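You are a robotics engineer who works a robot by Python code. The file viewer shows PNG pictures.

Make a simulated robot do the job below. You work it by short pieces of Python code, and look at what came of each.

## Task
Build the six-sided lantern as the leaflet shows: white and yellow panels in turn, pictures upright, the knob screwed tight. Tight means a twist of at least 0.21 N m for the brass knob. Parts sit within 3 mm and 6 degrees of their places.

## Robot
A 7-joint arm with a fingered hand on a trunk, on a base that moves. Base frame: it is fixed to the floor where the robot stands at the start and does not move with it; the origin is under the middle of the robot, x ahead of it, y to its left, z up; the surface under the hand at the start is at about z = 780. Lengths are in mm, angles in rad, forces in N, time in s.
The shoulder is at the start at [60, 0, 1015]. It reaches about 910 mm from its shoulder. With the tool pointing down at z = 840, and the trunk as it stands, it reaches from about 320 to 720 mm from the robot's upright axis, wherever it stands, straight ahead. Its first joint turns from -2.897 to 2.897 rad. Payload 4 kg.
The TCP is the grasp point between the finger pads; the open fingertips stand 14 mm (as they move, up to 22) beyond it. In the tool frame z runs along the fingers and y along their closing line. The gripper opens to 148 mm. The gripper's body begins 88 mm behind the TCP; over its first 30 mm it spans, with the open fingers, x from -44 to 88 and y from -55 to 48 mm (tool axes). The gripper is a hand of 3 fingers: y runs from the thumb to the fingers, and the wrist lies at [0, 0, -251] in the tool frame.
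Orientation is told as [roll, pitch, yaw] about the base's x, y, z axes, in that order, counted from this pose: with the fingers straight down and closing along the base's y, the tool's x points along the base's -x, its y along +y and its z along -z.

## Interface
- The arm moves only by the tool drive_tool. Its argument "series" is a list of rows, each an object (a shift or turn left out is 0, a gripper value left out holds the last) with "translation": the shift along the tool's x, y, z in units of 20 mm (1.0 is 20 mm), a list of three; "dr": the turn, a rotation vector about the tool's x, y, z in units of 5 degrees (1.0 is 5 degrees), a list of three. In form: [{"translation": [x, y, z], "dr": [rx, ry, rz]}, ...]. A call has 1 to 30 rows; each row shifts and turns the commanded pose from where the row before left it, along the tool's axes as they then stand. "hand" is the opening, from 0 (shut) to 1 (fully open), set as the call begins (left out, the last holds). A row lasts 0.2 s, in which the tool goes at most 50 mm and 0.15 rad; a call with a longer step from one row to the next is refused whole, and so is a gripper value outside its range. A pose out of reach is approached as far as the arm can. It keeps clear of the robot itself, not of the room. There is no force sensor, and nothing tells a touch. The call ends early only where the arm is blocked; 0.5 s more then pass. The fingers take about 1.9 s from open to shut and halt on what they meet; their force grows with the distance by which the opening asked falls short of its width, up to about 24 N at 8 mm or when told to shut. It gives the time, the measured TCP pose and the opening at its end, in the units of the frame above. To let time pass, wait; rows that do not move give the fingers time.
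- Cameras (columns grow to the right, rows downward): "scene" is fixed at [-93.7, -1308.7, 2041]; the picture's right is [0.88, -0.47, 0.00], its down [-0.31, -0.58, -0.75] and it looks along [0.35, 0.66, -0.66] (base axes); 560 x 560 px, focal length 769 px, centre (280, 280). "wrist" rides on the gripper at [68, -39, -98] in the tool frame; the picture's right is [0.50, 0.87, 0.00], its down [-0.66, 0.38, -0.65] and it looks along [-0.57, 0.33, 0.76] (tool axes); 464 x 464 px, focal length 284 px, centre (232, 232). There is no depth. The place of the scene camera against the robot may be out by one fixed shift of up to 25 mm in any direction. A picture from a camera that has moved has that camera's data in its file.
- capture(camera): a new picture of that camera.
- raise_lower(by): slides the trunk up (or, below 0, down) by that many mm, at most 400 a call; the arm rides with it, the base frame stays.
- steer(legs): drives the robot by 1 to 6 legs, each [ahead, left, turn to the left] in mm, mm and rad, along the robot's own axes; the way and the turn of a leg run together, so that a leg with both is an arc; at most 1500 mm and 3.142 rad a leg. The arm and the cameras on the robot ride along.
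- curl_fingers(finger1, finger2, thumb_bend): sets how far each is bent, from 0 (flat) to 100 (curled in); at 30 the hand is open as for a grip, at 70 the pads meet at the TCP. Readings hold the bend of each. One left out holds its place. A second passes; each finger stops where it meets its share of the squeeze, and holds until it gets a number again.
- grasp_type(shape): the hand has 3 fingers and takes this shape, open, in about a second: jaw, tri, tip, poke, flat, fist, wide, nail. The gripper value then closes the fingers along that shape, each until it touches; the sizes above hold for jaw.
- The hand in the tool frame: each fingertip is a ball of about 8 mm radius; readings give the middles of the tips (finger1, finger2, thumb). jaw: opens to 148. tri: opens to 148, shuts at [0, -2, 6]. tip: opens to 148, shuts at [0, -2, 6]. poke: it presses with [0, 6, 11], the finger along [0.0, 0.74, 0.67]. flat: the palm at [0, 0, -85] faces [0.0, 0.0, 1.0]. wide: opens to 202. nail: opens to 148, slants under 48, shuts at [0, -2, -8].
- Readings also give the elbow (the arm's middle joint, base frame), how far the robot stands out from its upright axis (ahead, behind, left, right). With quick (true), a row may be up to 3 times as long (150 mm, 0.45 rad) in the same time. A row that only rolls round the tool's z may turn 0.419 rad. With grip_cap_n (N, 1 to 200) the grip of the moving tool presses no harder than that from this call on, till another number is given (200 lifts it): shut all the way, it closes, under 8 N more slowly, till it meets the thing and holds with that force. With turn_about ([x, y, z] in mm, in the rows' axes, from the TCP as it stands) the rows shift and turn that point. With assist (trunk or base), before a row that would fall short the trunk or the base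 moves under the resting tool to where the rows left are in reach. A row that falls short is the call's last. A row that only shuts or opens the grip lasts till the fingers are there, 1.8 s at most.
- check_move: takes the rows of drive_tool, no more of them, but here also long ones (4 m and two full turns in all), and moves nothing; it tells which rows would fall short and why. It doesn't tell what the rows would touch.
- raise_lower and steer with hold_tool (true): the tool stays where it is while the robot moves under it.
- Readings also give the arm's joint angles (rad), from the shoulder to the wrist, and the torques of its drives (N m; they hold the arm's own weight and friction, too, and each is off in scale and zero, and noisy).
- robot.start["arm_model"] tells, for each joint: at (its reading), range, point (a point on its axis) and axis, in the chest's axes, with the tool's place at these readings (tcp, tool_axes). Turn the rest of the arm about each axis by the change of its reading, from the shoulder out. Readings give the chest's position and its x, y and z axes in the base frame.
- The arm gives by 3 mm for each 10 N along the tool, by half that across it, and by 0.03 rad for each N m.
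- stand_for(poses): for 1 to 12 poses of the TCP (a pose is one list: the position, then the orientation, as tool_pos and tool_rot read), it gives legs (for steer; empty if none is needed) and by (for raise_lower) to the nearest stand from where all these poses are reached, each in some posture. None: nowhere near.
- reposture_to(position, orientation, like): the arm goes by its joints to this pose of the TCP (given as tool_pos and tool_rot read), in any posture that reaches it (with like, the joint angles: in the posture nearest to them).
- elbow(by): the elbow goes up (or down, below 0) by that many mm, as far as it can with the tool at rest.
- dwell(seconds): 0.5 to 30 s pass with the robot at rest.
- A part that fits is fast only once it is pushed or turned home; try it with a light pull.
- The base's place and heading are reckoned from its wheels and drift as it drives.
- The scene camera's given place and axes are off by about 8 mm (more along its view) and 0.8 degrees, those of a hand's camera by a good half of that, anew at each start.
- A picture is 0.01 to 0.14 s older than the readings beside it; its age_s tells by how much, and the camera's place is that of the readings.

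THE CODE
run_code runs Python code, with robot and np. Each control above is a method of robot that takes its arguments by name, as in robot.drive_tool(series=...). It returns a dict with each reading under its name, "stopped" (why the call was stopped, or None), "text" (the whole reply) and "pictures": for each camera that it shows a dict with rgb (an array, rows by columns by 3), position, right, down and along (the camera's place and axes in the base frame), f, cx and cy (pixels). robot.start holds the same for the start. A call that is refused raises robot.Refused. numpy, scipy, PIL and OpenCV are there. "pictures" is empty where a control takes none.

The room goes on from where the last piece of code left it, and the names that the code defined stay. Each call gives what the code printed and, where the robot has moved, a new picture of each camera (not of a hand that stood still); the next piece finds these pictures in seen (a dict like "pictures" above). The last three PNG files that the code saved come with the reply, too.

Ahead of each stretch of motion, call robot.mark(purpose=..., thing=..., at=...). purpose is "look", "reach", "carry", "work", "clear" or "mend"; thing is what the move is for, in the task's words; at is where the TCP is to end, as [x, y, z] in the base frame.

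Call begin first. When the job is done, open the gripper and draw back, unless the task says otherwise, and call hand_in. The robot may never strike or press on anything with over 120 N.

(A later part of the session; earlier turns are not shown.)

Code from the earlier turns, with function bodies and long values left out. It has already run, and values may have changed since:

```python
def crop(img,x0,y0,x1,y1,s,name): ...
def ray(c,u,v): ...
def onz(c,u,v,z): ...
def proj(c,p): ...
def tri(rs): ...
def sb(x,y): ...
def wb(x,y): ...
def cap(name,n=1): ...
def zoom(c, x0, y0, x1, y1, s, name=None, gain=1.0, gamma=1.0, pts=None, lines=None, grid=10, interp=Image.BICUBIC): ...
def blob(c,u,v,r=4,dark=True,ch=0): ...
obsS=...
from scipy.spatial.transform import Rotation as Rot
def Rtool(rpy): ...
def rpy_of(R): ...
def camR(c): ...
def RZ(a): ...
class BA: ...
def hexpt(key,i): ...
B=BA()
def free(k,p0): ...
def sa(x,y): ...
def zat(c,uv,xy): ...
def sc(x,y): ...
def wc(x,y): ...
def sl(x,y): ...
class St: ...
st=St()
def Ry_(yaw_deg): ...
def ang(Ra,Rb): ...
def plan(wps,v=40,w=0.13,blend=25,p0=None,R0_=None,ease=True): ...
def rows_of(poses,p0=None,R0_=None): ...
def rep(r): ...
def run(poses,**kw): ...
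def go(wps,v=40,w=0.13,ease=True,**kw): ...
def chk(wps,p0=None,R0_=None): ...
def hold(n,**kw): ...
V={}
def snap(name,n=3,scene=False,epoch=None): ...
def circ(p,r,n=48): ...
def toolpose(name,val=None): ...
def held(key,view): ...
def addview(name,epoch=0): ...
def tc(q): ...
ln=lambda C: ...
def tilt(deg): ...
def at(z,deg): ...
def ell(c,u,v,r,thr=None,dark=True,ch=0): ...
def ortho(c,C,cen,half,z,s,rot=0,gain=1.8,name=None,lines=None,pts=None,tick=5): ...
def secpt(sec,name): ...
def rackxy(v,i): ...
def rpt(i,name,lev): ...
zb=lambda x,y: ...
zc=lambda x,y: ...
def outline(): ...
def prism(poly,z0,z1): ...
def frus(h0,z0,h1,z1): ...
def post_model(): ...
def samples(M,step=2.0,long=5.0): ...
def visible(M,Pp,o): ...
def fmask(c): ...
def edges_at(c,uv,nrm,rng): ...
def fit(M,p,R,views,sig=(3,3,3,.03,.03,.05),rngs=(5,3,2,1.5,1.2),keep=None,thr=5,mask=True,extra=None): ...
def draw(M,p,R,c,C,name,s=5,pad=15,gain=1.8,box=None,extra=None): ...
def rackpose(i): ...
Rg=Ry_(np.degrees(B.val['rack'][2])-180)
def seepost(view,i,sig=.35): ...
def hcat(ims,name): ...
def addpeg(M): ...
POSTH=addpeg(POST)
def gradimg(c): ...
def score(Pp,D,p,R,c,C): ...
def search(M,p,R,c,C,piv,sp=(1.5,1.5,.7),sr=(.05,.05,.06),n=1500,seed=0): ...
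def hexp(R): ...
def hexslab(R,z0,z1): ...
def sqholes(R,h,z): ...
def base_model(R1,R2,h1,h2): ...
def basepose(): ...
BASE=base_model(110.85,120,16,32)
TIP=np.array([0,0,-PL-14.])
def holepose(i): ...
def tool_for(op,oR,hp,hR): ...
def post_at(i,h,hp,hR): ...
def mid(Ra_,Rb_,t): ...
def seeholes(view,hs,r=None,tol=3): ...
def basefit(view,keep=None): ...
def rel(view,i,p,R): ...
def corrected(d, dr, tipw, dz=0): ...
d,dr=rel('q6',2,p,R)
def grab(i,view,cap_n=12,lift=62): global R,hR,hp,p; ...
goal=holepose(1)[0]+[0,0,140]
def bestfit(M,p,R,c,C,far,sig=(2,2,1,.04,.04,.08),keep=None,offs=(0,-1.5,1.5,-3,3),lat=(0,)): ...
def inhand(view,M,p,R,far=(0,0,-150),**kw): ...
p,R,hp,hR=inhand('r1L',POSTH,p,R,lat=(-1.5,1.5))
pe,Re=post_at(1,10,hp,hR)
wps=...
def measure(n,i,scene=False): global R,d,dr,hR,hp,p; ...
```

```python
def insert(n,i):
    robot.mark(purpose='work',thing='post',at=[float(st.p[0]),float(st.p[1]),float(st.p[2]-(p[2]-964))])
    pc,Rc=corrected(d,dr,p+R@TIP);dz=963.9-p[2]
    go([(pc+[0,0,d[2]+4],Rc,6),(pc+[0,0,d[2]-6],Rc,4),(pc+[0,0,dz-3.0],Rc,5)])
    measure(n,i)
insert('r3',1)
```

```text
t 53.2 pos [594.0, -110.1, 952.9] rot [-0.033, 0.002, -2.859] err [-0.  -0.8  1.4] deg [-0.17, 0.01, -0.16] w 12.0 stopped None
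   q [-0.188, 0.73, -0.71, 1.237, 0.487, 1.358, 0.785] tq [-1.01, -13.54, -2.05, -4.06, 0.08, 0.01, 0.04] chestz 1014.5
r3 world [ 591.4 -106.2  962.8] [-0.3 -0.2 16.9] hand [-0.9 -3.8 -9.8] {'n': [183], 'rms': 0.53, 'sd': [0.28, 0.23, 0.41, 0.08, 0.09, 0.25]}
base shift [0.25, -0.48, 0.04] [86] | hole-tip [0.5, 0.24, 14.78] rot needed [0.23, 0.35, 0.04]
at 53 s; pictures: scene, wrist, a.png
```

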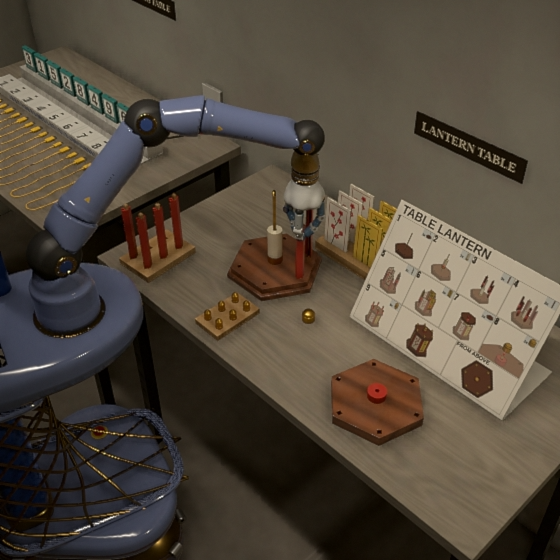

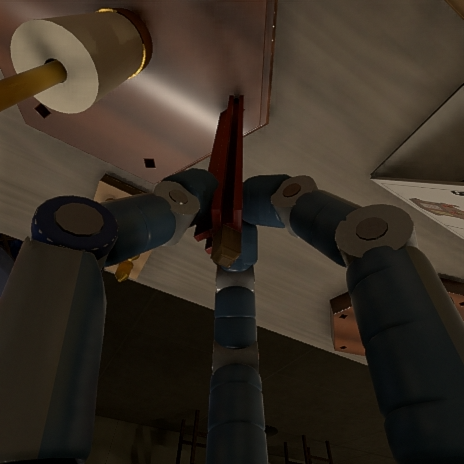

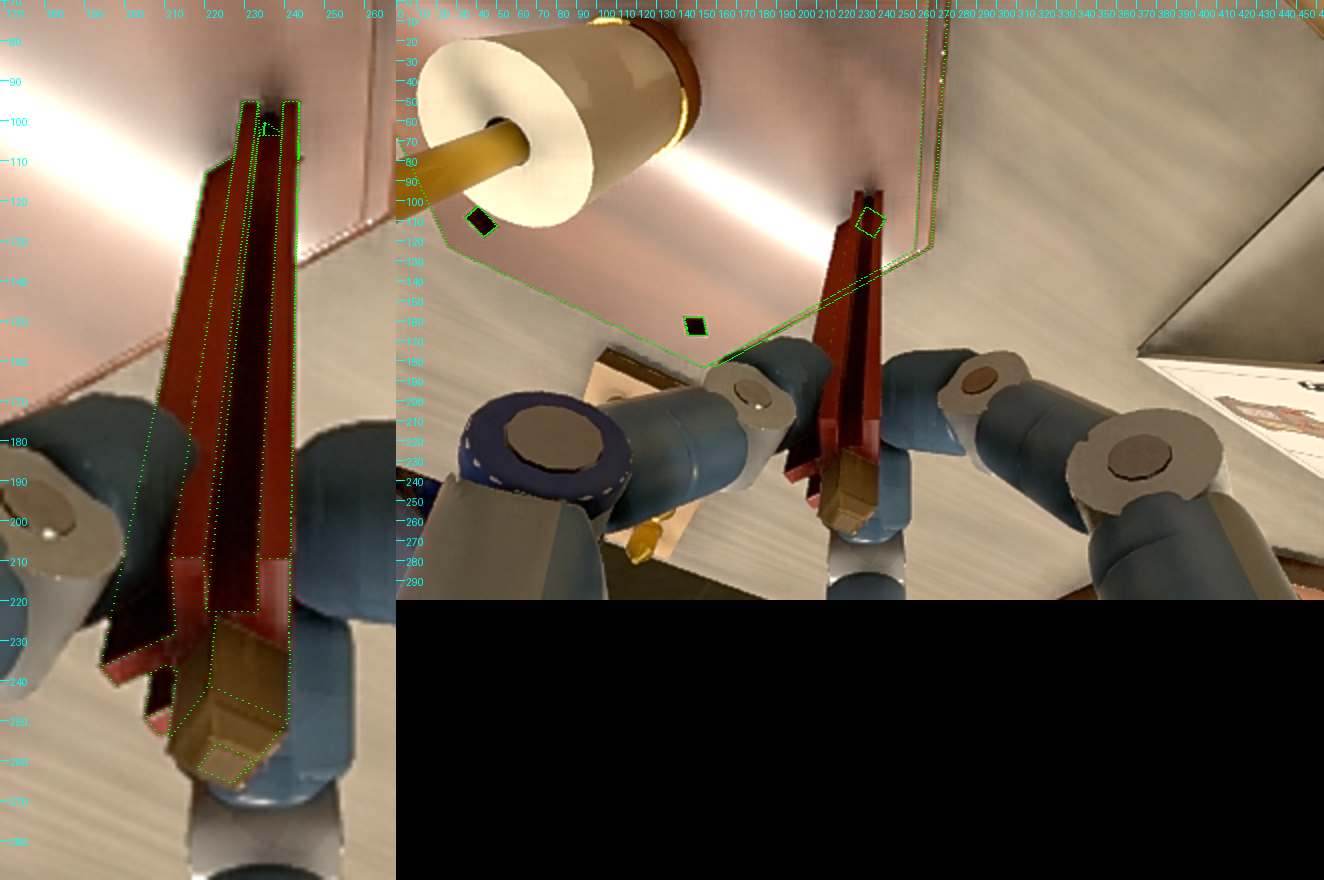

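```python
def release_to(i,via,view,others=(),Rn=None):
    Rn=Rg if Rn is None else Rn
    robot.mark(purpose='clear',thing='post',at=[float(st.p[0]),float(st.p[1]),998.])
    run([(st.p+[0,0,1.0],st.R)],hand=0.25)
    print(st.last['gripper_width'])
    if st.last['gripper_width']<30: hold(2)
    q,Q=rackpose(i);up=st.p-st.R[:,2]*48;R1=st.R
    robot.mark(purpose='reach',thing='post',at=[float(q[0]),float(q[1]),942.])
    go([(up,R1,22)]+[(x,mid(R1,Rn,t)) for x,t in via]+[([q[0]+20,q[1]-8,1003],Rn),([q[0],q[1],984],Rn,25)],v=45,w=.14)
    c=snap(view,scene=True);addview(view)
    for j in(i,)+tuple(others): seepost(view,j,.35 if j==i else .6)
    B.solve();print(rackpose(i)[0],toolpose(view)[0])
release_to(5,[([490,-70,1022],.4)],'s1',(4,))
```

```text
t 53.9 pos [594.9, -109.2, 952.6] rot [-0.035, 0.0, -2.859] err [0.9 0.1 0.1] deg [-0.1, 0.16, -0.16] w 14.8 stopped None
   q [-0.187, 0.731, -0.71, 1.234, 0.489, 1.36, 0.785] tq [-0.53, -15.27, -2.95, -5.43, 0.05, 0.0, 0.09] chestz 1014.3
14.8
t 54.6 pos [594.9, -109.2, 952.4] rot [-0.033, 0.0, -2.859] err [ 0.9  0.1 -0.1] deg [-0.21, 0.12, -0.16] w 37.6 stopped None
   q [-0.187, 0.733, -0.71, 1.234, 0.489, 1.358, 0.785] tq [-0.34, -15.95, -3.01, -5.8, 0.03, 0.1, 0.08] chestz 1014.4
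t 58.1 pos [267.9, 170.7, 984.8] rot [0.001, -0.004, -2.793] err [1.  0.5 0.8] deg [-0.13, 0.2, -0.03] w 37.6 stopped None
   q [-1.079, -0.225, -0.337, 2.258, -0.082, 1.1, 2.009] tq [-0.44, -3.23, 0.62, -6.23, 0.07, 0.05, 0.09] chestz 1014.2
5 [266.2 169.  948.7] {'n': [220], 'rms': 0.6, 'sd': [0.23, 0.26, 0.57, 0.09, 0.07, 0.32]}
4 [285.9 117.4 949.8] {'n': [159], 'rms': 0.44, 'sd': [0.17, 0.54, 0.61, 0.15, 0.06, 0.52]}
rms 0.29 bad: [('p1', 'P1__tip', [1.3, 0.3])]
[266.8 170.1 950.3] [266.8 171.4 984.8]
at 58 s; pictures: scene, wrist
```

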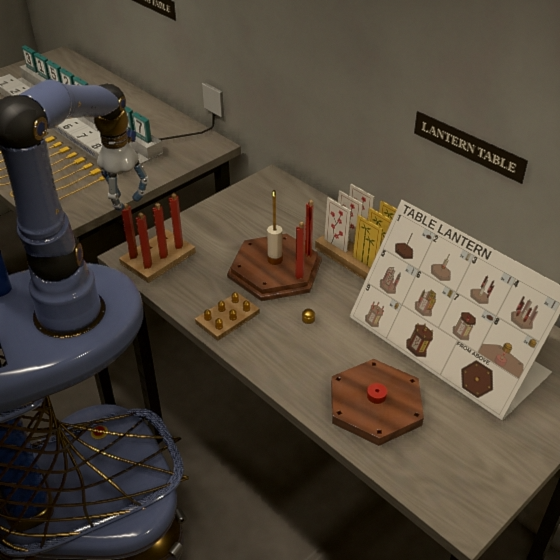

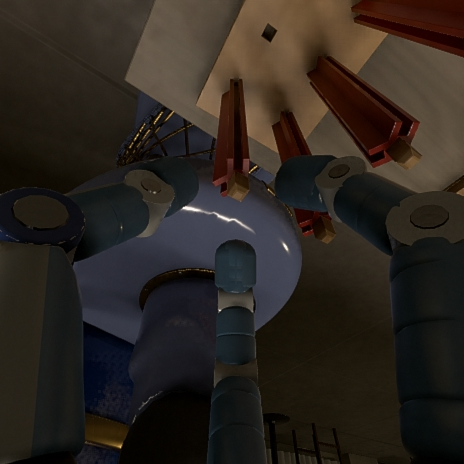

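```python
goal=holepose(3)[0]+[0,0,140]
grab(5,'s1')
pe,Re=post_at(3,10,hp,hR);print(pe,np.degrees(rpy_of(Re)))
assert np.degrees(ang(R,rackpose(5)[1]))<8 and abs(hp[2]+9.5)<3
wps=[([430,232,1010],mid(st.R,Re,.35)),([590,120,1008],mid(st.R,Re,.9)),(pe+[-4,10,14],Re),(pe,Re,15)]
go(wps,v=42,w=.14)
measure('s2',3)
```

```text
t 59.6 pos [267.6, 168.2, 942.6] rot [0.001, -0.004, -2.793] err [ 0.8 -1.3  0.6] deg [-0.13, 0.2, -0.03] w 37.6 stopped None
   q [-1.063, -0.164, -0.347, 2.349, -0.066, 0.951, 1.979] tq [-0.62, -3.7, 0.5, -5.58, 0.02, -0.03, 0.12] chestz 1014.2
t 61.5 pos [267.6, 168.3, 942.5] rot [-0.001, -0.004, -2.793] err [ 0.8 -1.2  0.5] deg [-0.02, 0.23, -0.03] w 12.7 stopped None
   q [-1.063, -0.164, -0.347, 2.349, -0.065, 0.951, 1.979] tq [-0.28, -4.18, 0.28, -5.93, -0.04, 0.05, 0.07] chestz 1014.2
[[9.2, 5.5, 4.7], [-6.9, 6.2, 4.9], [-0.3, -15.2, 6.4]]
t 63.0 pos [266.8, 171.1, 1002.7] rot [-0.001, -0.002, -2.793] err [-0.   1.6 -1.3] deg [0.01, 0.13, -0.03] w 11.6 stopped None
   q [-1.047, -0.248, -0.304, 2.22, -0.079, 1.161, 2.005] tq [-0.28, -3.15, 0.4, -6.53, 0.07, 0.06, 0.05] chestz 1014.2
[[10.0, 5.9, 4.9], [-8.5, 5.9, 5.3], [-0.3, -15.2, 6.4]]
s1L world [ 266.1  174.1 1012. ] [-1.4  0.4 22. ] hand [ 0.7 -2.9 -9.4] {'n': [184], 'rms': 0.59, 'sd': [0.26, 0.29, 0.45, 0.09, 0.08, 0.29]}
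[630.4  47.1 978.1] [ -1.4   0.3 -45.2]
t 67.0 pos [630.3, 47.4, 977.1] rot [-0.027, 0.003, -0.789] err [-0.1  0.3 -1. ] deg [-0.14, 0.02, -0.02] w 12.7 stopped None
   q [-0.22, 0.744, -0.26, 0.988, 0.159, 1.45, -0.778] tq [-0.66, -17.71, -1.36, -6.18, -0.13, 0.05, 0.13] chestz 1014.1
s2 world [627.3  46.5 986.4] [  0.2   0.2 137.4] hand [ 0.6 -3.3 -9. ] {'n': [189], 'rms': 0.56, 'sd': [0.32, 0.13, 0.41, 0.05, 0.1, 0.25]}
base shift [1.41, -0.15, 1.11] [61] | hole-tip [2.11, -0.14, -7.82] rot needed [0.26, 0.0, -0.55]
at 67 s; pictures: scene, wrist, a.png
```

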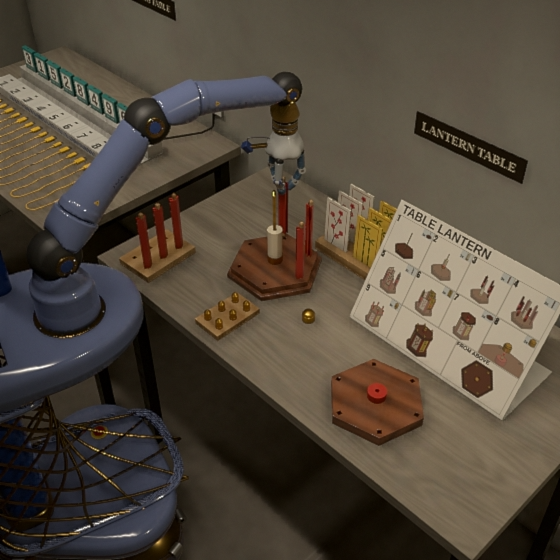

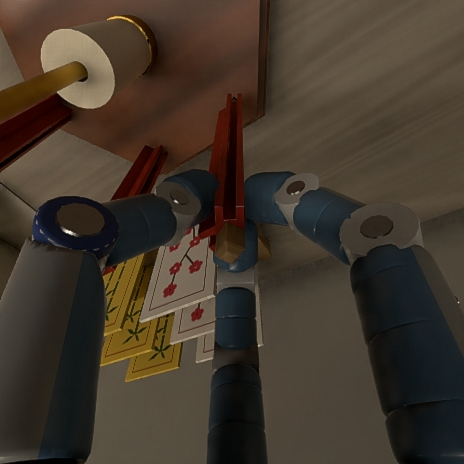

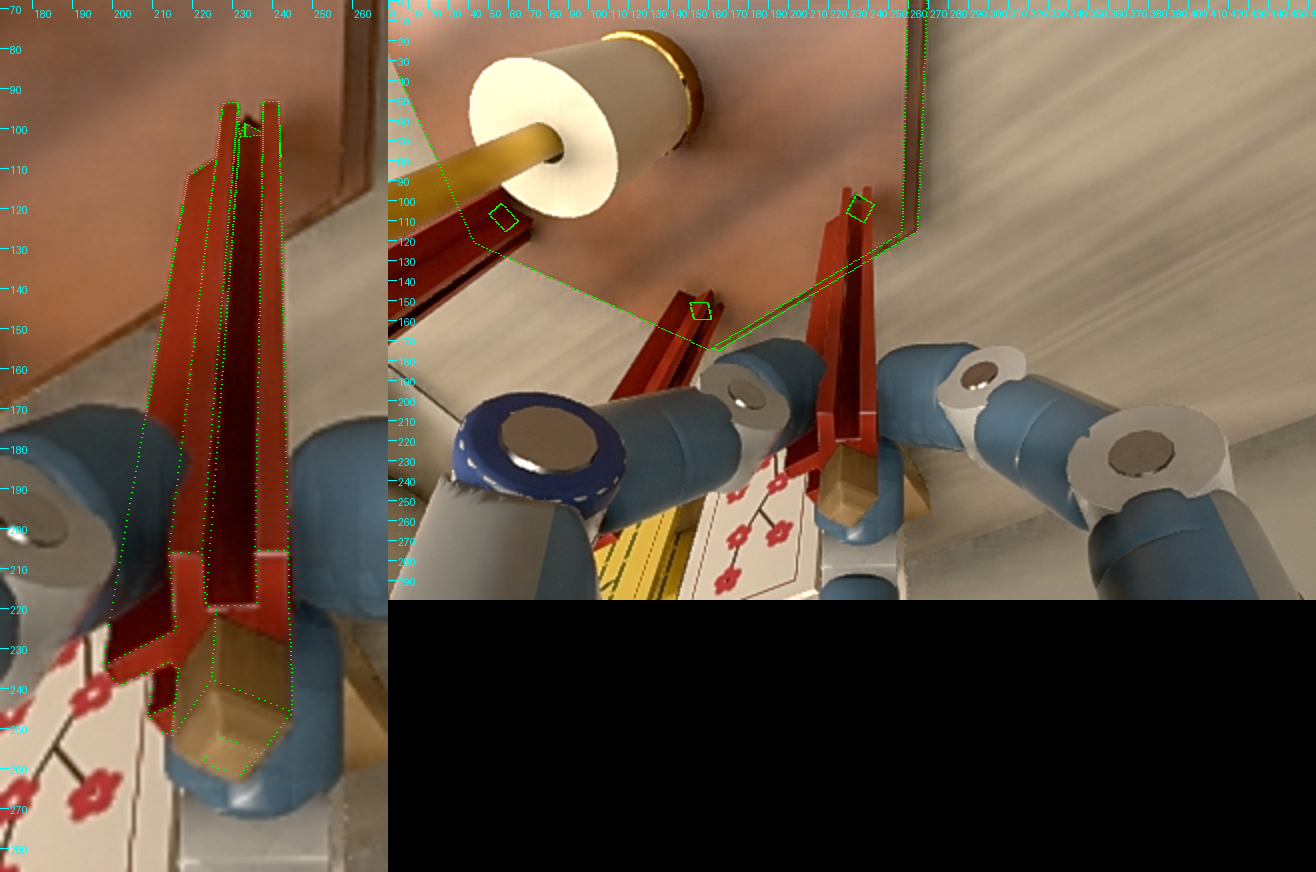

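```python
sc_=cap('scene',4);print([np.round(np.array(blob(sc_,*obsS[k],3))-obsS[k],2).tolist() for k in('h0','h4','h5')])
d[0]=1.5
insert('s3',3)
```

```text
[[-0.01, 0.0], [0.03, -0.04], [0.01, -0.01]]
t 69.1 pos [631.9, 46.2, 954.6] rot [-0.02, 0.004, -0.796] err [ 0. -0.  2.] deg [-0.07, -0.23, 0.13] w 13.1 stopped None
   q [-0.215, 0.754, -0.255, 1.04, 0.166, 1.382, -0.778] tq [-0.51, -14.7, -0.91, -4.88, -0.02, 0.0, 0.1] chestz 1014.1
s3 world [630.7  44.1 963.1] [  0.2  -0.6 136. ] hand [-1.1 -2.5 -8.5] {'n': [188], 'rms': 0.58, 'sd': [0.34, 0.13, 0.42, 0.05, 0.11, 0.25]}
base shift [1.25, -0.18, 0.92] [57] | hole-tip [0.28, 0.64, 15.29] rot needed [-0.29, -0.63, 0.83]
at 69 s; pictures: scene, wrist, a.png
```

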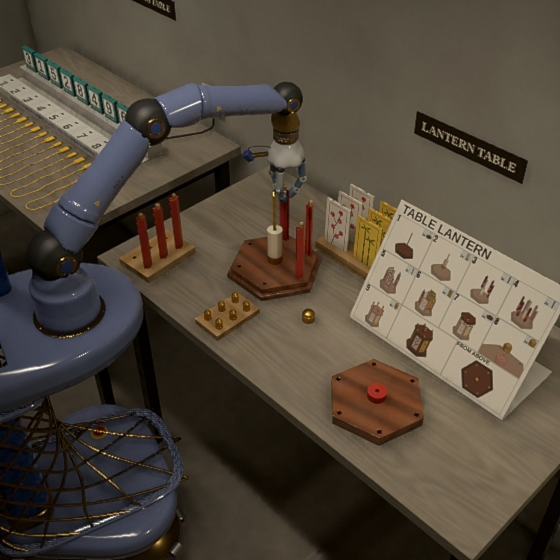

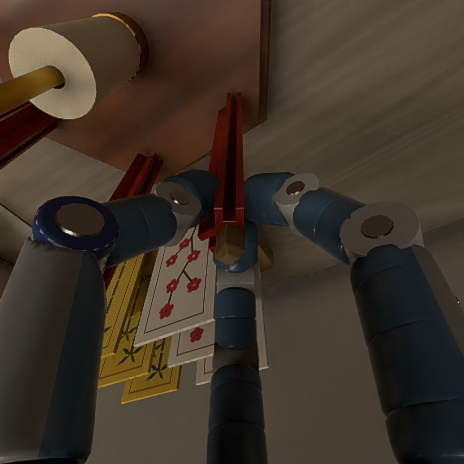

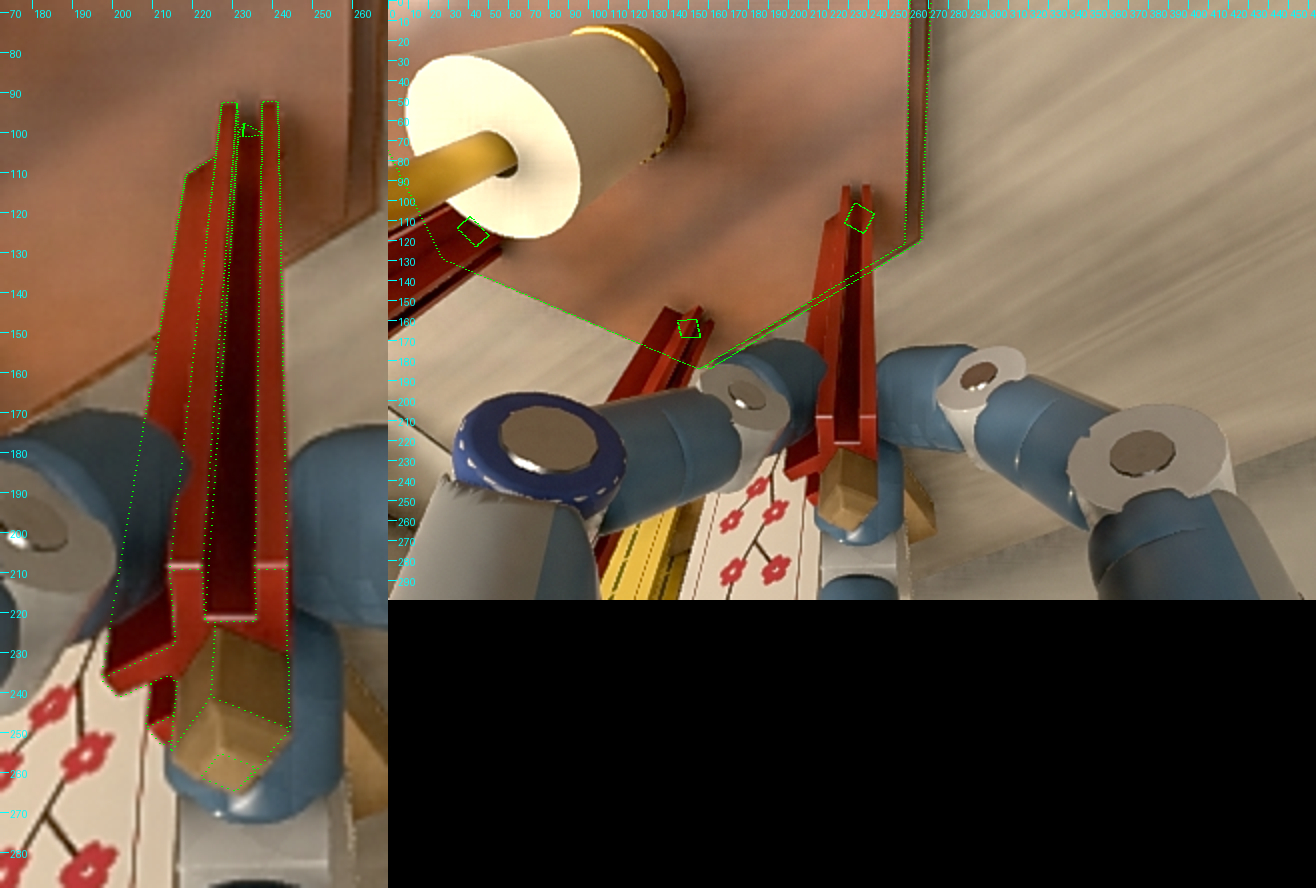

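```python
def release_to(i,via,view,others=(),Rn=None):
    Rn=Rg if Rn is None else Rn
    robot.mark(purpose='clear',thing='post',at=[float(st.p[0]),float(st.p[1]),998.])
    q1=st.p+[0,0,1.0];run([(q1,st.R)]*3,hand=0.25)
    assert st.last['gripper_width']>28
    q,Q=rackpose(i);up=st.p-st.R[:,2]*48;R1=st.R
    robot.mark(purpose='reach',thing='post',at=[float(q[0]),float(q[1]),942.])
    go([(up,R1,22)]+[(x,mid(R1,Rn,t)) for x,t in via]+[([q[0]+20,q[1]-8,1003],Rn),([q[0],q[1],984],Rn,25)],v=45,w=.14)
    c=snap(view,scene=True);addview(view)
    for j in(i,)+tuple(others): seepost(view,j,.35 if j==i else .6)
    B.solve();print(rackpose(i)[0],toolpose(view)[0])
release_to(0,[([580,100,1015],.25)],'t1',(2,))
```

```text
t 70.2 pos [632.0, 45.4, 952.5] rot [-0.02, 0.006, -0.796] err [ 0.1 -0.8 -1.1] deg [0.01, -0.15, 0.13] w 35.1 stopped None
   q [-0.215, 0.756, -0.255, 1.045, 0.166, 1.379, -0.78] tq [-0.34, -17.69, -1.11, -6.3, -0.04, 0.13, 0.06] chestz 1014.1
t 74.7 pos [382.7, 155.5, 985.4] rot [-0.004, -0.001, -2.792] err [-0.6  1.4  1.4] deg [0.2, 0.13, 0.03] w 36.1 stopped None
   q [-0.972, 0.058, -0.543, 1.993, 0.037, 1.098, 1.634] tq [0.11, -6.87, -0.44, -6.42, 0.08, 0.12, 0.06] chestz 1015.7
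0 [382.7 153.6 949.4] {'n': [232], 'rms': 0.61, 'sd': [0.21, 0.25, 0.53, 0.08, 0.07, 0.28]}
2 [334.  136.1 950.1] {'n': [223], 'rms': 0.51, 'sd': [0.46, 0.38, 0.64, 0.11, 0.13, 0.27]}
rms 0.29 bad: [('p1', 'P1__tip', [1.3, 0.3])]
[383.3 154.1 950.3] [381.9 156.1 984.5]
at 75 s; pictures: scene, wrist
```

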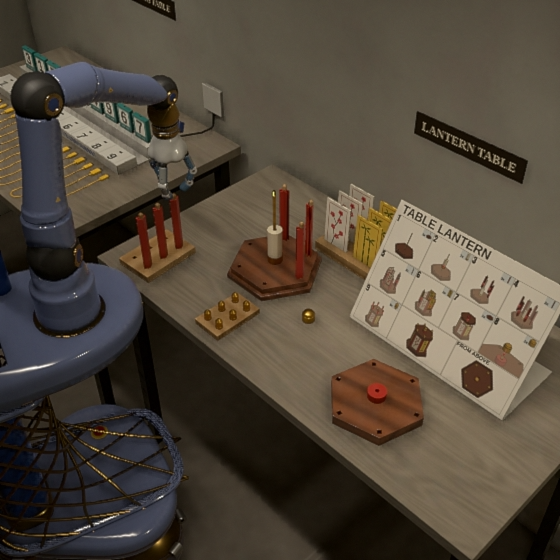

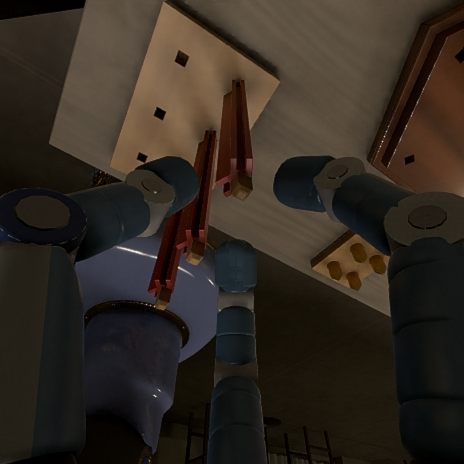

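```python
goal=holepose(0)[0]+[0,0,140]
grab(0,'t1')
pe,Re=post_at(0,10,hp,hR);print(pe,np.degrees(rpy_of(Re)))
assert np.degrees(ang(R,rackpose(0)[1]))<8 and abs(hp[2]+9.5)<3
wps=[([435,110,1010],mid(st.R,Re,.2)),([470,-50,1003],mid(st.R,Re,.9)),(pe+[-6,5,14],Re),(pe,Re,15)]
go(wps,v=42,w=.14)
measure('t2',0)
```

```text
t 76.1 pos [383.7, 151.6, 940.9] rot [-0.004, -0.001, -2.792] err [-0.2 -1.9 -1.1] deg [0.2, 0.13, 0.03] w 36.1 stopped None
   q [-0.946, 0.122, -0.539, 2.072, 0.08, 0.967, 1.585] tq [-0.19, -7.67, -0.34, -6.1, 0.02, 0.12, 0.08] chestz 1015.7
t 77.9 pos [383.8, 151.7, 941.2] rot [-0.006, -0.001, -2.792] err [-0.1 -1.8 -0.8] deg [0.3, 0.17, 0.03] w 10.5 stopped None
   q [-0.944, 0.122, -0.539, 2.072, 0.082, 0.967, 1.583] tq [-0.26, -7.75, -0.54, -5.94, -0.03, 0.02, 0.09] chestz 1015.7
[[9.9, 7.3, 4.6], [-9.2, 7.4, 4.5], [0.4, -13.2, 5.9]]
t 79.6 pos [384.5, 155.9, 1004.8] rot [-0.004, -0.001, -2.792] err [0.6 2.4 0.8] deg [0.2, 0.13, 0.03] w 10.6 stopped None
   q [-0.953, 0.038, -0.525, 1.95, 0.026, 1.157, 1.641] tq [-0.2, -6.61, -0.21, -6.45, 0.07, 0.1, 0.05] chestz 1015.7
[[10.0, 6.1, 5.2], [-9.5, 5.9, 5.1], [0.2, -13.6, 6.4]]
t1L world [ 381.9  156.7 1011.6] [-3.4 -0.4 22.6] hand [-1.4 -1.4 -7.9] {'n': [236], 'rms': 0.61, 'sd': [0.25, 0.27, 0.4, 0.09, 0.09, 0.21]}
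[505.1 -87.1 979.6] [ -3.6  -0.5 134.3]
t 82.4 pos [504.8, -87.1, 979.4] rot [-0.065, -0.007, 2.345] err [-0.3  0.  -0.2] deg [0.01, -0.19, 0.03] w 10.6 stopped None
   q [-0.44, 0.415, -0.866, 1.681, 0.405, 1.192, 1.834] tq [-0.7, -11.17, -2.58, -5.88, -0.02, -0.04, 0.11] chestz 1015.3
t2 world [504.8 -85.8 987.4] [  0.1   0.3 -43.1] hand [-0.9 -2.1 -8. ] {'n': [228], 'rms': 0.56, 'sd': [0.32, 0.14, 0.41, 0.05, 0.11, 0.21]}
base shift [-0.03, -0.26, 0.87] [109] | hole-tip [0.64, -0.93, -9.13] rot needed [-0.19, -0.19, 0.02]
at 82 s; pictures: scene, wrist, a.png
```

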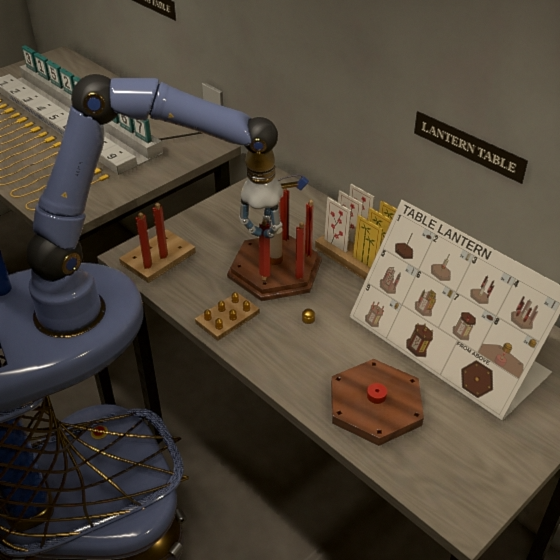

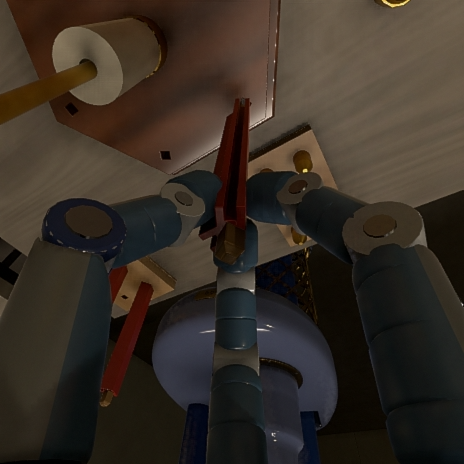

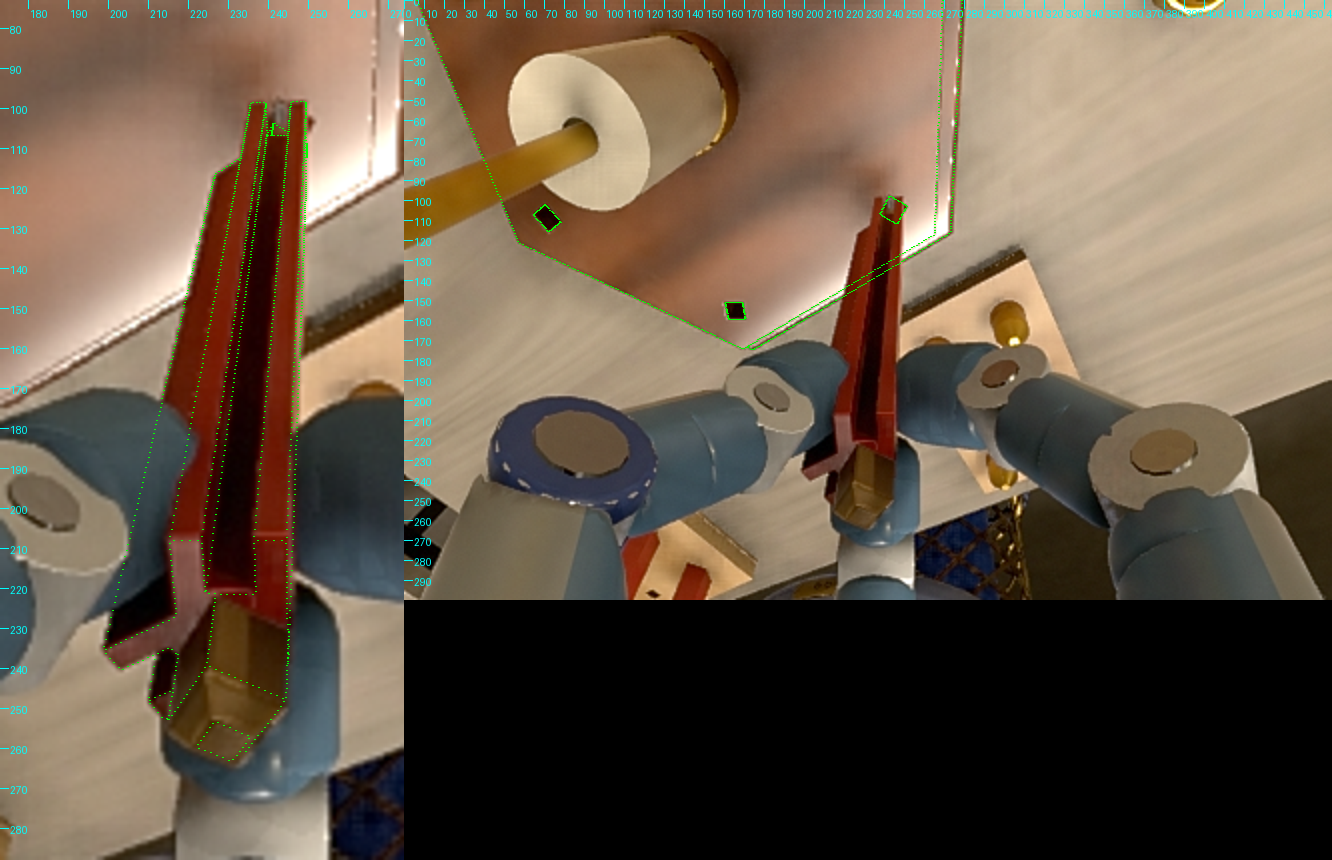

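```python
insert('t3',0)
```

```text
t 84.3 pos [505.0, -87.4, 954.1] rot [-0.066, -0.005, 2.346] err [-0.2  0.1  1. ] deg [0.16, -0.13, 0.07] w 10.7 stopped None
   q [-0.426, 0.442, -0.846, 1.726, 0.435, 1.126, 1.808] tq [0.09, -8.52, -1.63, -4.02, 0.02, -0.15, 0.06] chestz 1015.4
t3 world [505.4 -85.2 962.9] [ -0.1   0.4 -42.9] hand [-0.8 -2.3 -8.6] {'n': [221], 'rms': 0.57, 'sd': [0.33, 0.14, 0.43, 0.05, 0.12, 0.21]}
base shift [-0.06, 0.44, 0.85] [93] | hole-tip [0.51, -0.55, 15.44] rot needed [-0.09, -0.37, -0.21]
at 84 s; pictures: scene, wrist, a.png
```

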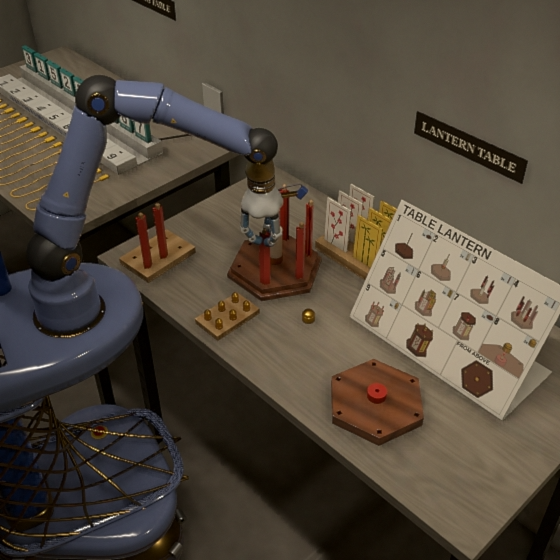

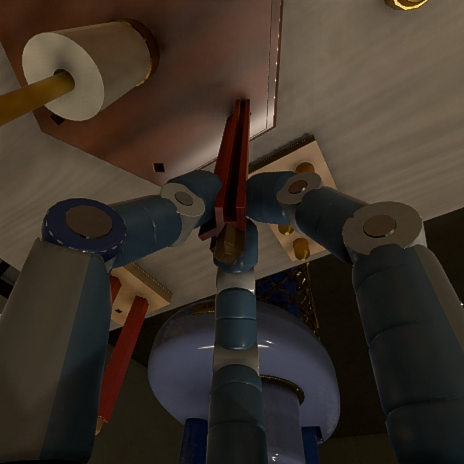

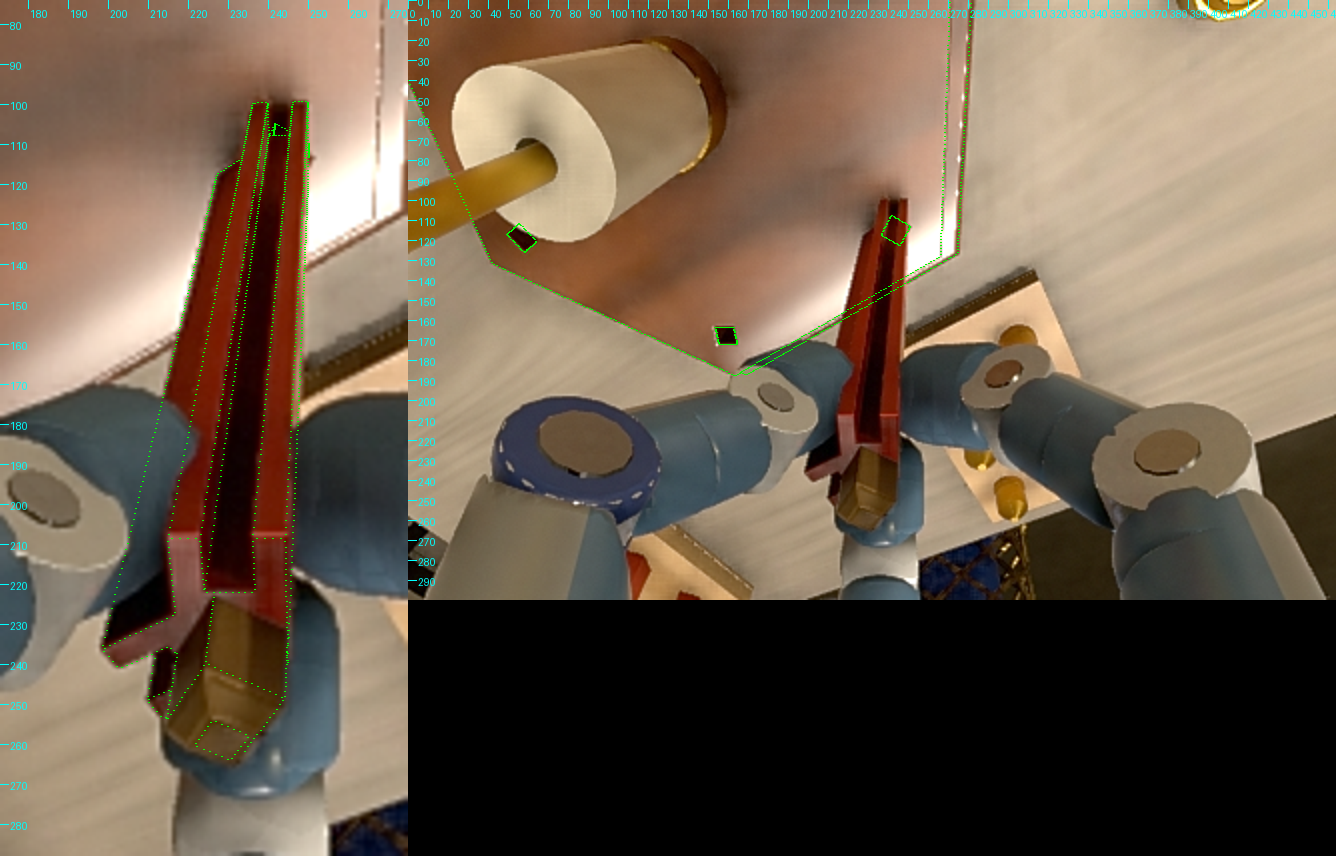

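```python
release_to(2,[([450,-10,1015],.35)],'u1',(4,))
goal=holepose(4)[0]+[0,0,140]
grab(2,'u1')
pe,Re=post_at(4,10,hp,hR);print(pe,np.degrees(rpy_of(Re)))
assert np.degrees(ang(R,rackpose(2)[1]))<8 and abs(hp[2]+9.5)<3
wps=[([400,150,1008],Ry_(-110)),([470,130,1006],Ry_(-50)),(pe+[-10,14,18],Re),(pe,Re,15)]
go(wps,v=42,w=.145)
measure('u2',4)
```

```text
t 85.4 pos [504.9, -87.4, 953.9] rot [-0.067, -0.006, 2.346] err [-0.3  0.1 -0.2] deg [0.24, -0.13, 0.07] w 33.2 stopped None
   q [-0.426, 0.442, -0.846, 1.726, 0.433, 1.127, 1.808] tq [-0.15, -10.55, -2.31, -5.85, 0.15, -0.07, 0.06] chestz 1015.3
t 88.6 pos [333.9, 134.6, 983.2] rot [0.001, -0.003, -2.795] err [-0.4 -1.6 -0.8] deg [-0.11, 0.14, -0.14] w 36.7 stopped None
   q [-1.005, -0.112, -0.508, 2.154, -0.063, 1.089, 1.756] tq [-0.02, -4.74, 0.1, -6.42, 0.06, 0.14, 0.05] chestz 1015.1
2 [334.3 135.1 948.9] {'n': [222], 'rms': 0.59, 'sd': [0.21, 0.25, 0.55, 0.08, 0.07, 0.29]}
4 [285.8 117.7 949.9] {'n': [181], 'rms': 0.57, 'sd': [0.52, 0.41, 0.71, 0.12, 0.15, 0.34]}
rms 0.29 bad: [('p1', 'P1__tip', [1.3, 0.3])]
[334.3 136.  950.2] [333.5 135.5 983.3]
t 89.9 pos [333.7, 136.3, 941.2] rot [0.001, -0.005, -2.799] err [-1.  -0.1 -0.8] deg [-0.15, 0.25, -0.37] w 36.7 stopped None
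   q [-0.99, -0.042, -0.517, 2.232, -0.026, 0.951, 1.716] tq [-0.21, -5.75, 0.16, -5.53, -0.08, -0.01, 0.12] chestz 1015.1
t 91.8 pos [333.6, 136.4, 941.3] rot [-0.001, -0.003, -2.799] err [-1.1  0.  -0.7] deg [-0.0, 0.18, -0.37] w 9.9 stopped None
   q [-0.99, -0.044, -0.517, 2.234, -0.026, 0.949, 1.716] tq [-0.31, -5.48, 0.08, -5.85, -0.04, 0.04, 0.09] chestz 1015.1
[[8.4, 6.5, 5.1], [-10.4, 6.5, 4.4], [0.8, -12.5, 6.7]]
t 93.4 pos [334.1, 136.7, 1003.5] rot [0.0, -0.002, -2.797] err [-0.6  0.3 -0.5] deg [-0.04, 0.11, -0.26] w 9.4 stopped None
   q [-0.981, -0.131, -0.476, 2.108, -0.066, 1.152, 1.763] tq [-0.35, -4.24, 0.5, -6.51, 0.06, 0.12, 0.06] chestz 1015.1
[[8.6, 6.4, 5.9], [-9.6, 6.1, 5.4], [-0.6, -13.5, 5.9]]
u1L world [ 332.3  138.3 1011.1] [-2.4 -0.1 18.7] hand [-1.5 -1.7 -8.4] {'n': [208], 'rms': 0.62, 'sd': [0.26, 0.27, 0.42, 0.09, 0.08, 0.29]}
[538.6  67.  979.1] [-2.4 -0.2 17.8]
t 98.7 pos [538.5, 66.1, 977.7] rot [-0.038, -0.005, 0.303] err [-0.1 -0.9 -1.4] deg [0.23, -0.04, -0.46] w 10.3 stopped None
   q [-0.442, 0.424, -0.386, 1.534, 0.127, 1.201, -1.833] tq [-0.77, -13.64, -1.39, -6.1, -0.15, 0.0, 0.12] chestz 1015.1
u2 world [540.9  65.6 985.3] [  -0.2   -0.9 -164.8] hand [-2.7 -2.  -7.7] {'n': [234], 'rms': 0.52, 'sd': [0.27, 0.24, 0.4, 0.08, 0.08, 0.26]}
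base shift [0.53, 0.57, 0.65] [69] | hole-tip [2.76, 1.27, -7.14] rot needed [0.08, -0.95, 1.58]
at 99 s; pictures: scene, wrist, a.png
```

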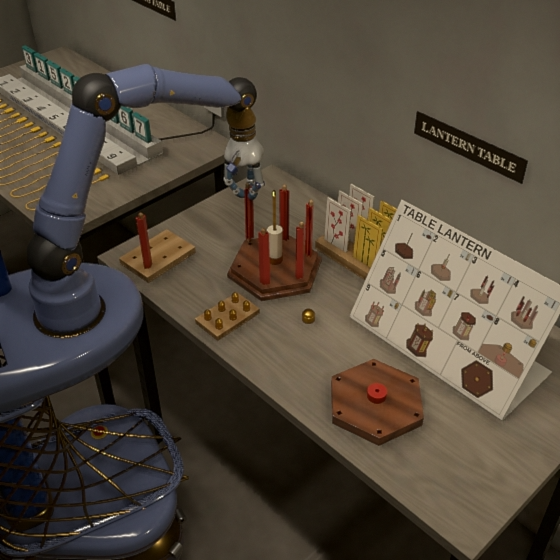

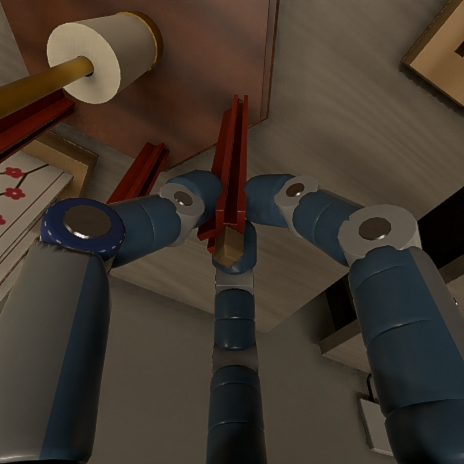

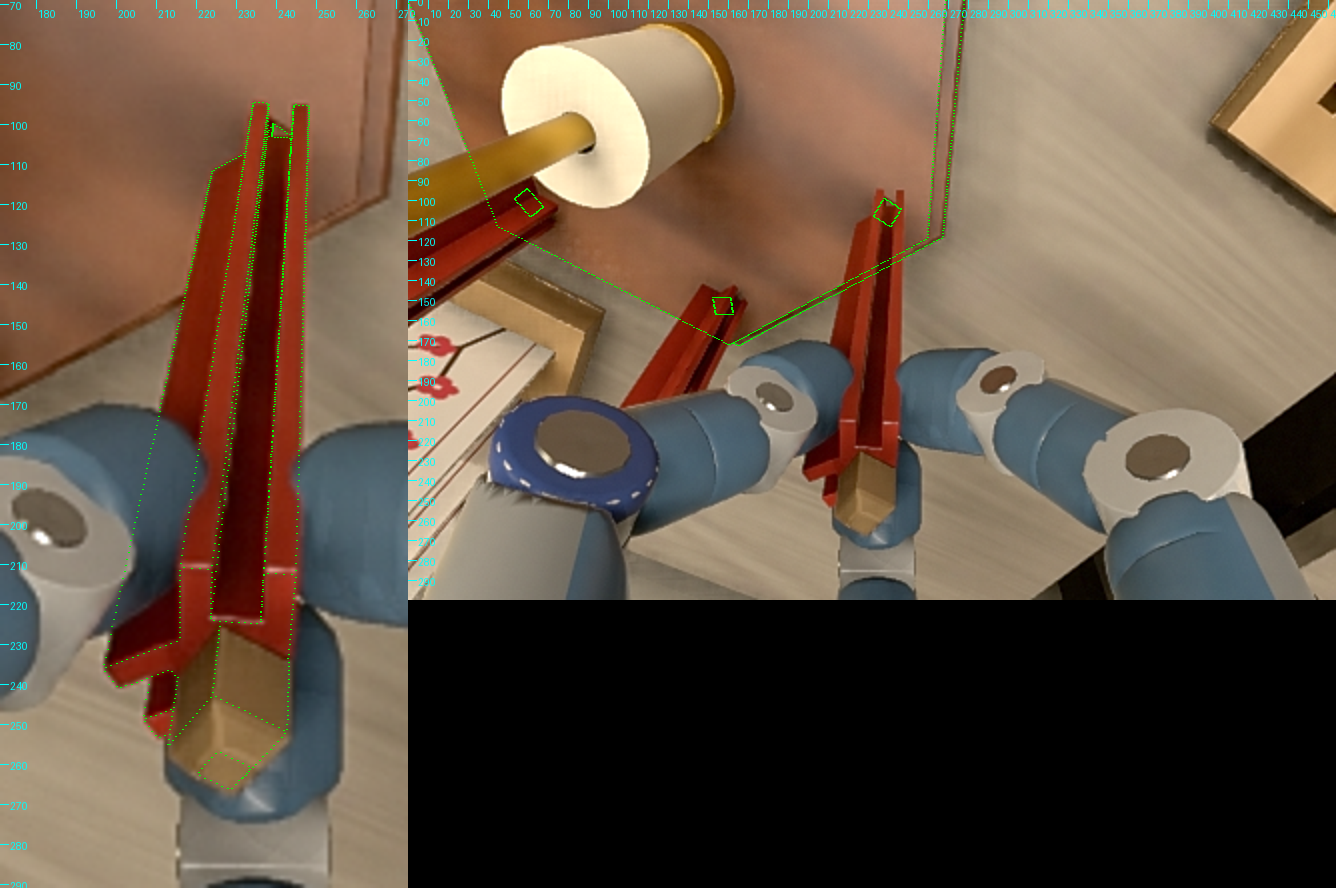

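```python
d[:2]=[2.5,1.0]
insert('u3',4)
```

```text
t 100.3 pos [539.4, 67.6, 954.3] rot [-0.051, -0.015, 0.336] err [ 1.  -0.1 -0.4] deg [-0.37, 0.13, -0.16] w 10.3 stopped None
   q [-0.443, 0.435, -0.372, 1.592, 0.12, 1.119, -1.852] tq [-0.31, -12.9, -1.09, -5.5, -0.12, 0.03, 0.08] chestz 1015.2
u3 world [541.3  66.9 962.4] [   0.4   -0.1 -163. ] hand [-2.8 -1.9 -7.7] {'n': [233], 'rms': 0.53, 'sd': [0.26, 0.24, 0.4, 0.08, 0.08, 0.25]}
base shift [0.93, -0.04, 0.35] [67] | hole-tip [0.08, 0.38, 15.5] rot needed [0.41, -0.01, -0.23]
at 100 s; pictures: scene, wrist, a.png
```

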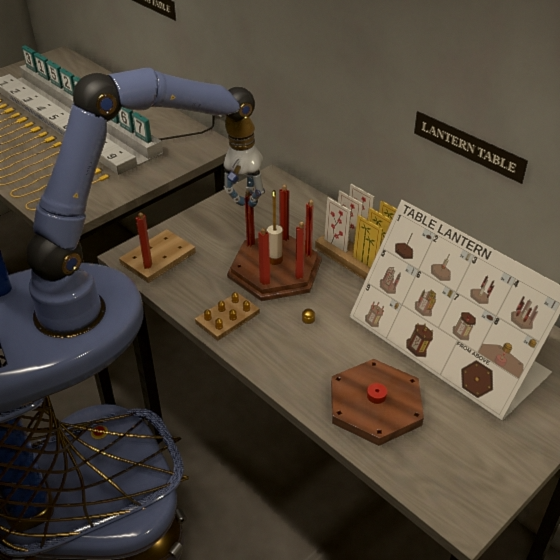

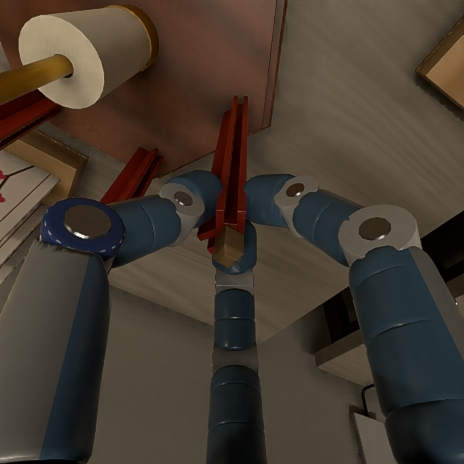

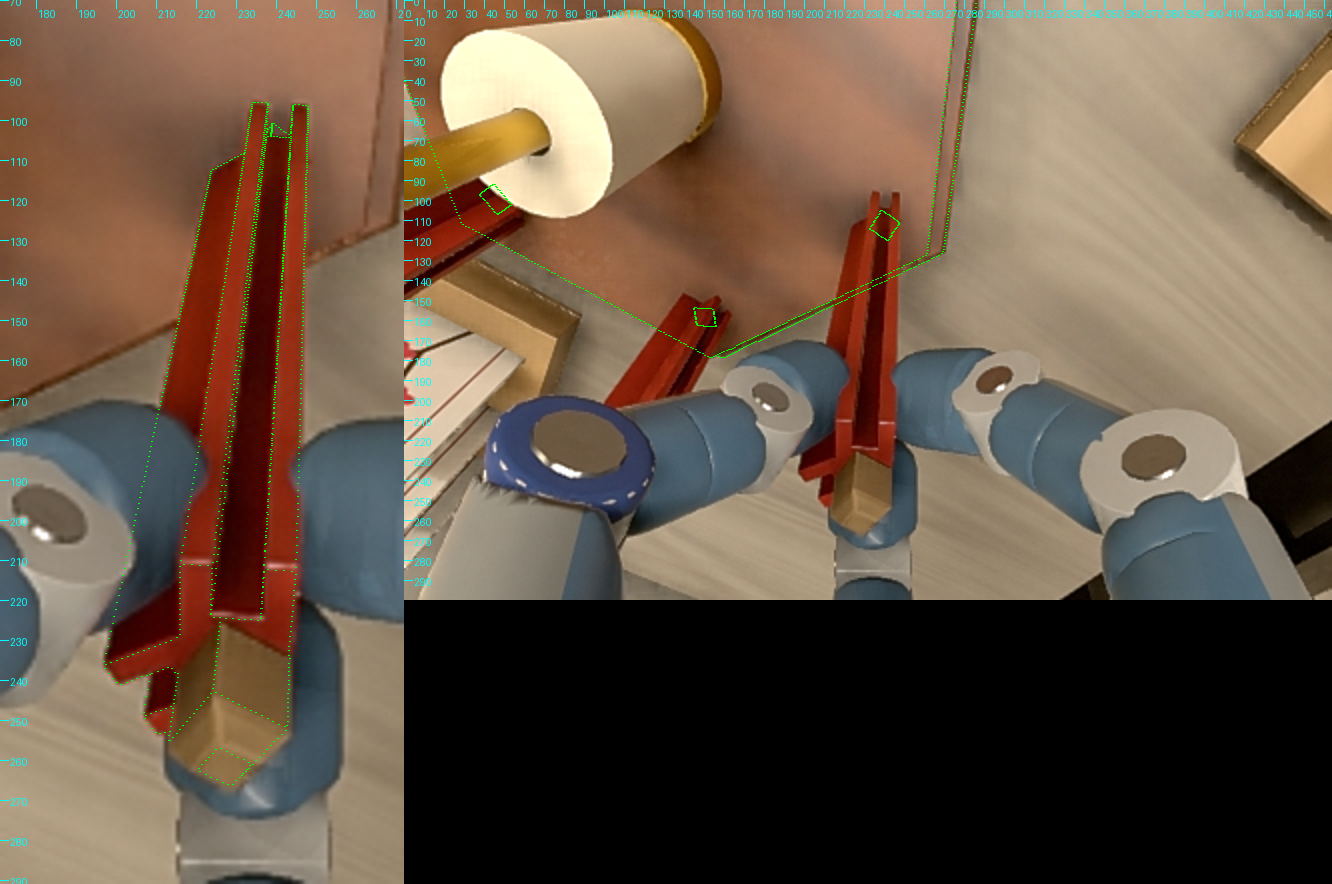

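```python
Rg1=Ry_(np.degrees(B.val['rack'][2])-60)
release_to(4,[([470,95,1012],.35)],'v1',(),Rn=Rg1)
goal=holepose(5)[0]+[0,0,140]
grab(4,'v1')
```

```text
t 101.4 pos [539.4, 67.6, 953.9] rot [-0.051, -0.015, 0.336] err [ 1.  -0.1 -1.8] deg [-0.37, 0.13, -0.16] w 33.9 stopped None
   q [-0.443, 0.435, -0.372, 1.593, 0.12, 1.117, -1.852] tq [-0.2, -13.12, -1.23, -6.2, -0.11, 0.05, 0.08] chestz 1015.1
t 104.4 pos [285.3, 118.7, 982.9] rot [-0.001, -0.002, -0.698] err [-0.5  0.4 -1.1] deg [-0.12, -0.05, -0.02] w 38.1 stopped None
   q [-0.777, -0.265, -0.244, 2.302, -0.073, 1.098, -0.297] tq [-0.33, -2.63, 0.12, -6.35, 0.06, 0.18, 0.06] chestz 1015.2
4 [287.8 117.9 949.1] {'n': [249], 'rms': 0.59, 'sd': [0.33, 0.05, 0.56, 0.04, 0.1, 0.28]}
rms 0.29 bad: [('p1', 'P1__tip', [1.3, 0.4])]
[286.3 118.4 950.5] [284.6 118.4 982.9]
t 105.8 pos [287.7, 117.9, 939.4] rot [-0.003, -0.001, -0.698] err [ 0.8 -0.5 -2.6] deg [-0.17, 0.07, -0.02] w 38.1 stopped None
   q [-0.768, -0.195, -0.26, 2.388, -0.063, 0.946, -0.323] tq [-0.13, -4.11, 0.18, -5.59, 0.0, 0.1, 0.08] chestz 1015.2
t 107.5 pos [287.5, 117.7, 939.7] rot [-0.003, -0.001, -0.698] err [ 0.6 -0.7 -2.3] deg [-0.17, 0.07, -0.02] w 8.5 stopped None
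   q [-0.768, -0.195, -0.258, 2.388, -0.063, 0.946, -0.323] tq [-0.29, -3.62, 0.3, -5.66, 0.0, 0.15, 0.08] chestz 1015.2
[[16.1, 8.2, 6.5], [-8.9, 4.5, 7.3], [-0.1, -11.9, 6.1]]
t 109.2 pos [286.5, 118.6, 1004.2] rot [-0.003, -0.001, -0.698] err [-0.4  0.2  0.2] deg [-0.17, 0.07, -0.02] w 10.4 stopped None
   q [-0.761, -0.281, -0.229, 2.25, -0.07, 1.168, -0.304] tq [-0.22, -2.47, 0.19, -6.42, 0.01, 0.07, 0.07] chestz 1015.2
[[15.4, 8.9, 5.7], [-7.1, 2.4, 4.6], [0.4, -8.6, 4.3]]
v1L world [ 285.8  122.9 1013.5] [-2.2  0.7 18.9] hand [ 2.6  3.3 -9.6] {'n': [233], 'rms': 0.57, 'sd': [0.37, 0.04, 0.41, 0.03, 0.12, 0.21]}
at 109 s; pictures: scene, wrist, a.png
```

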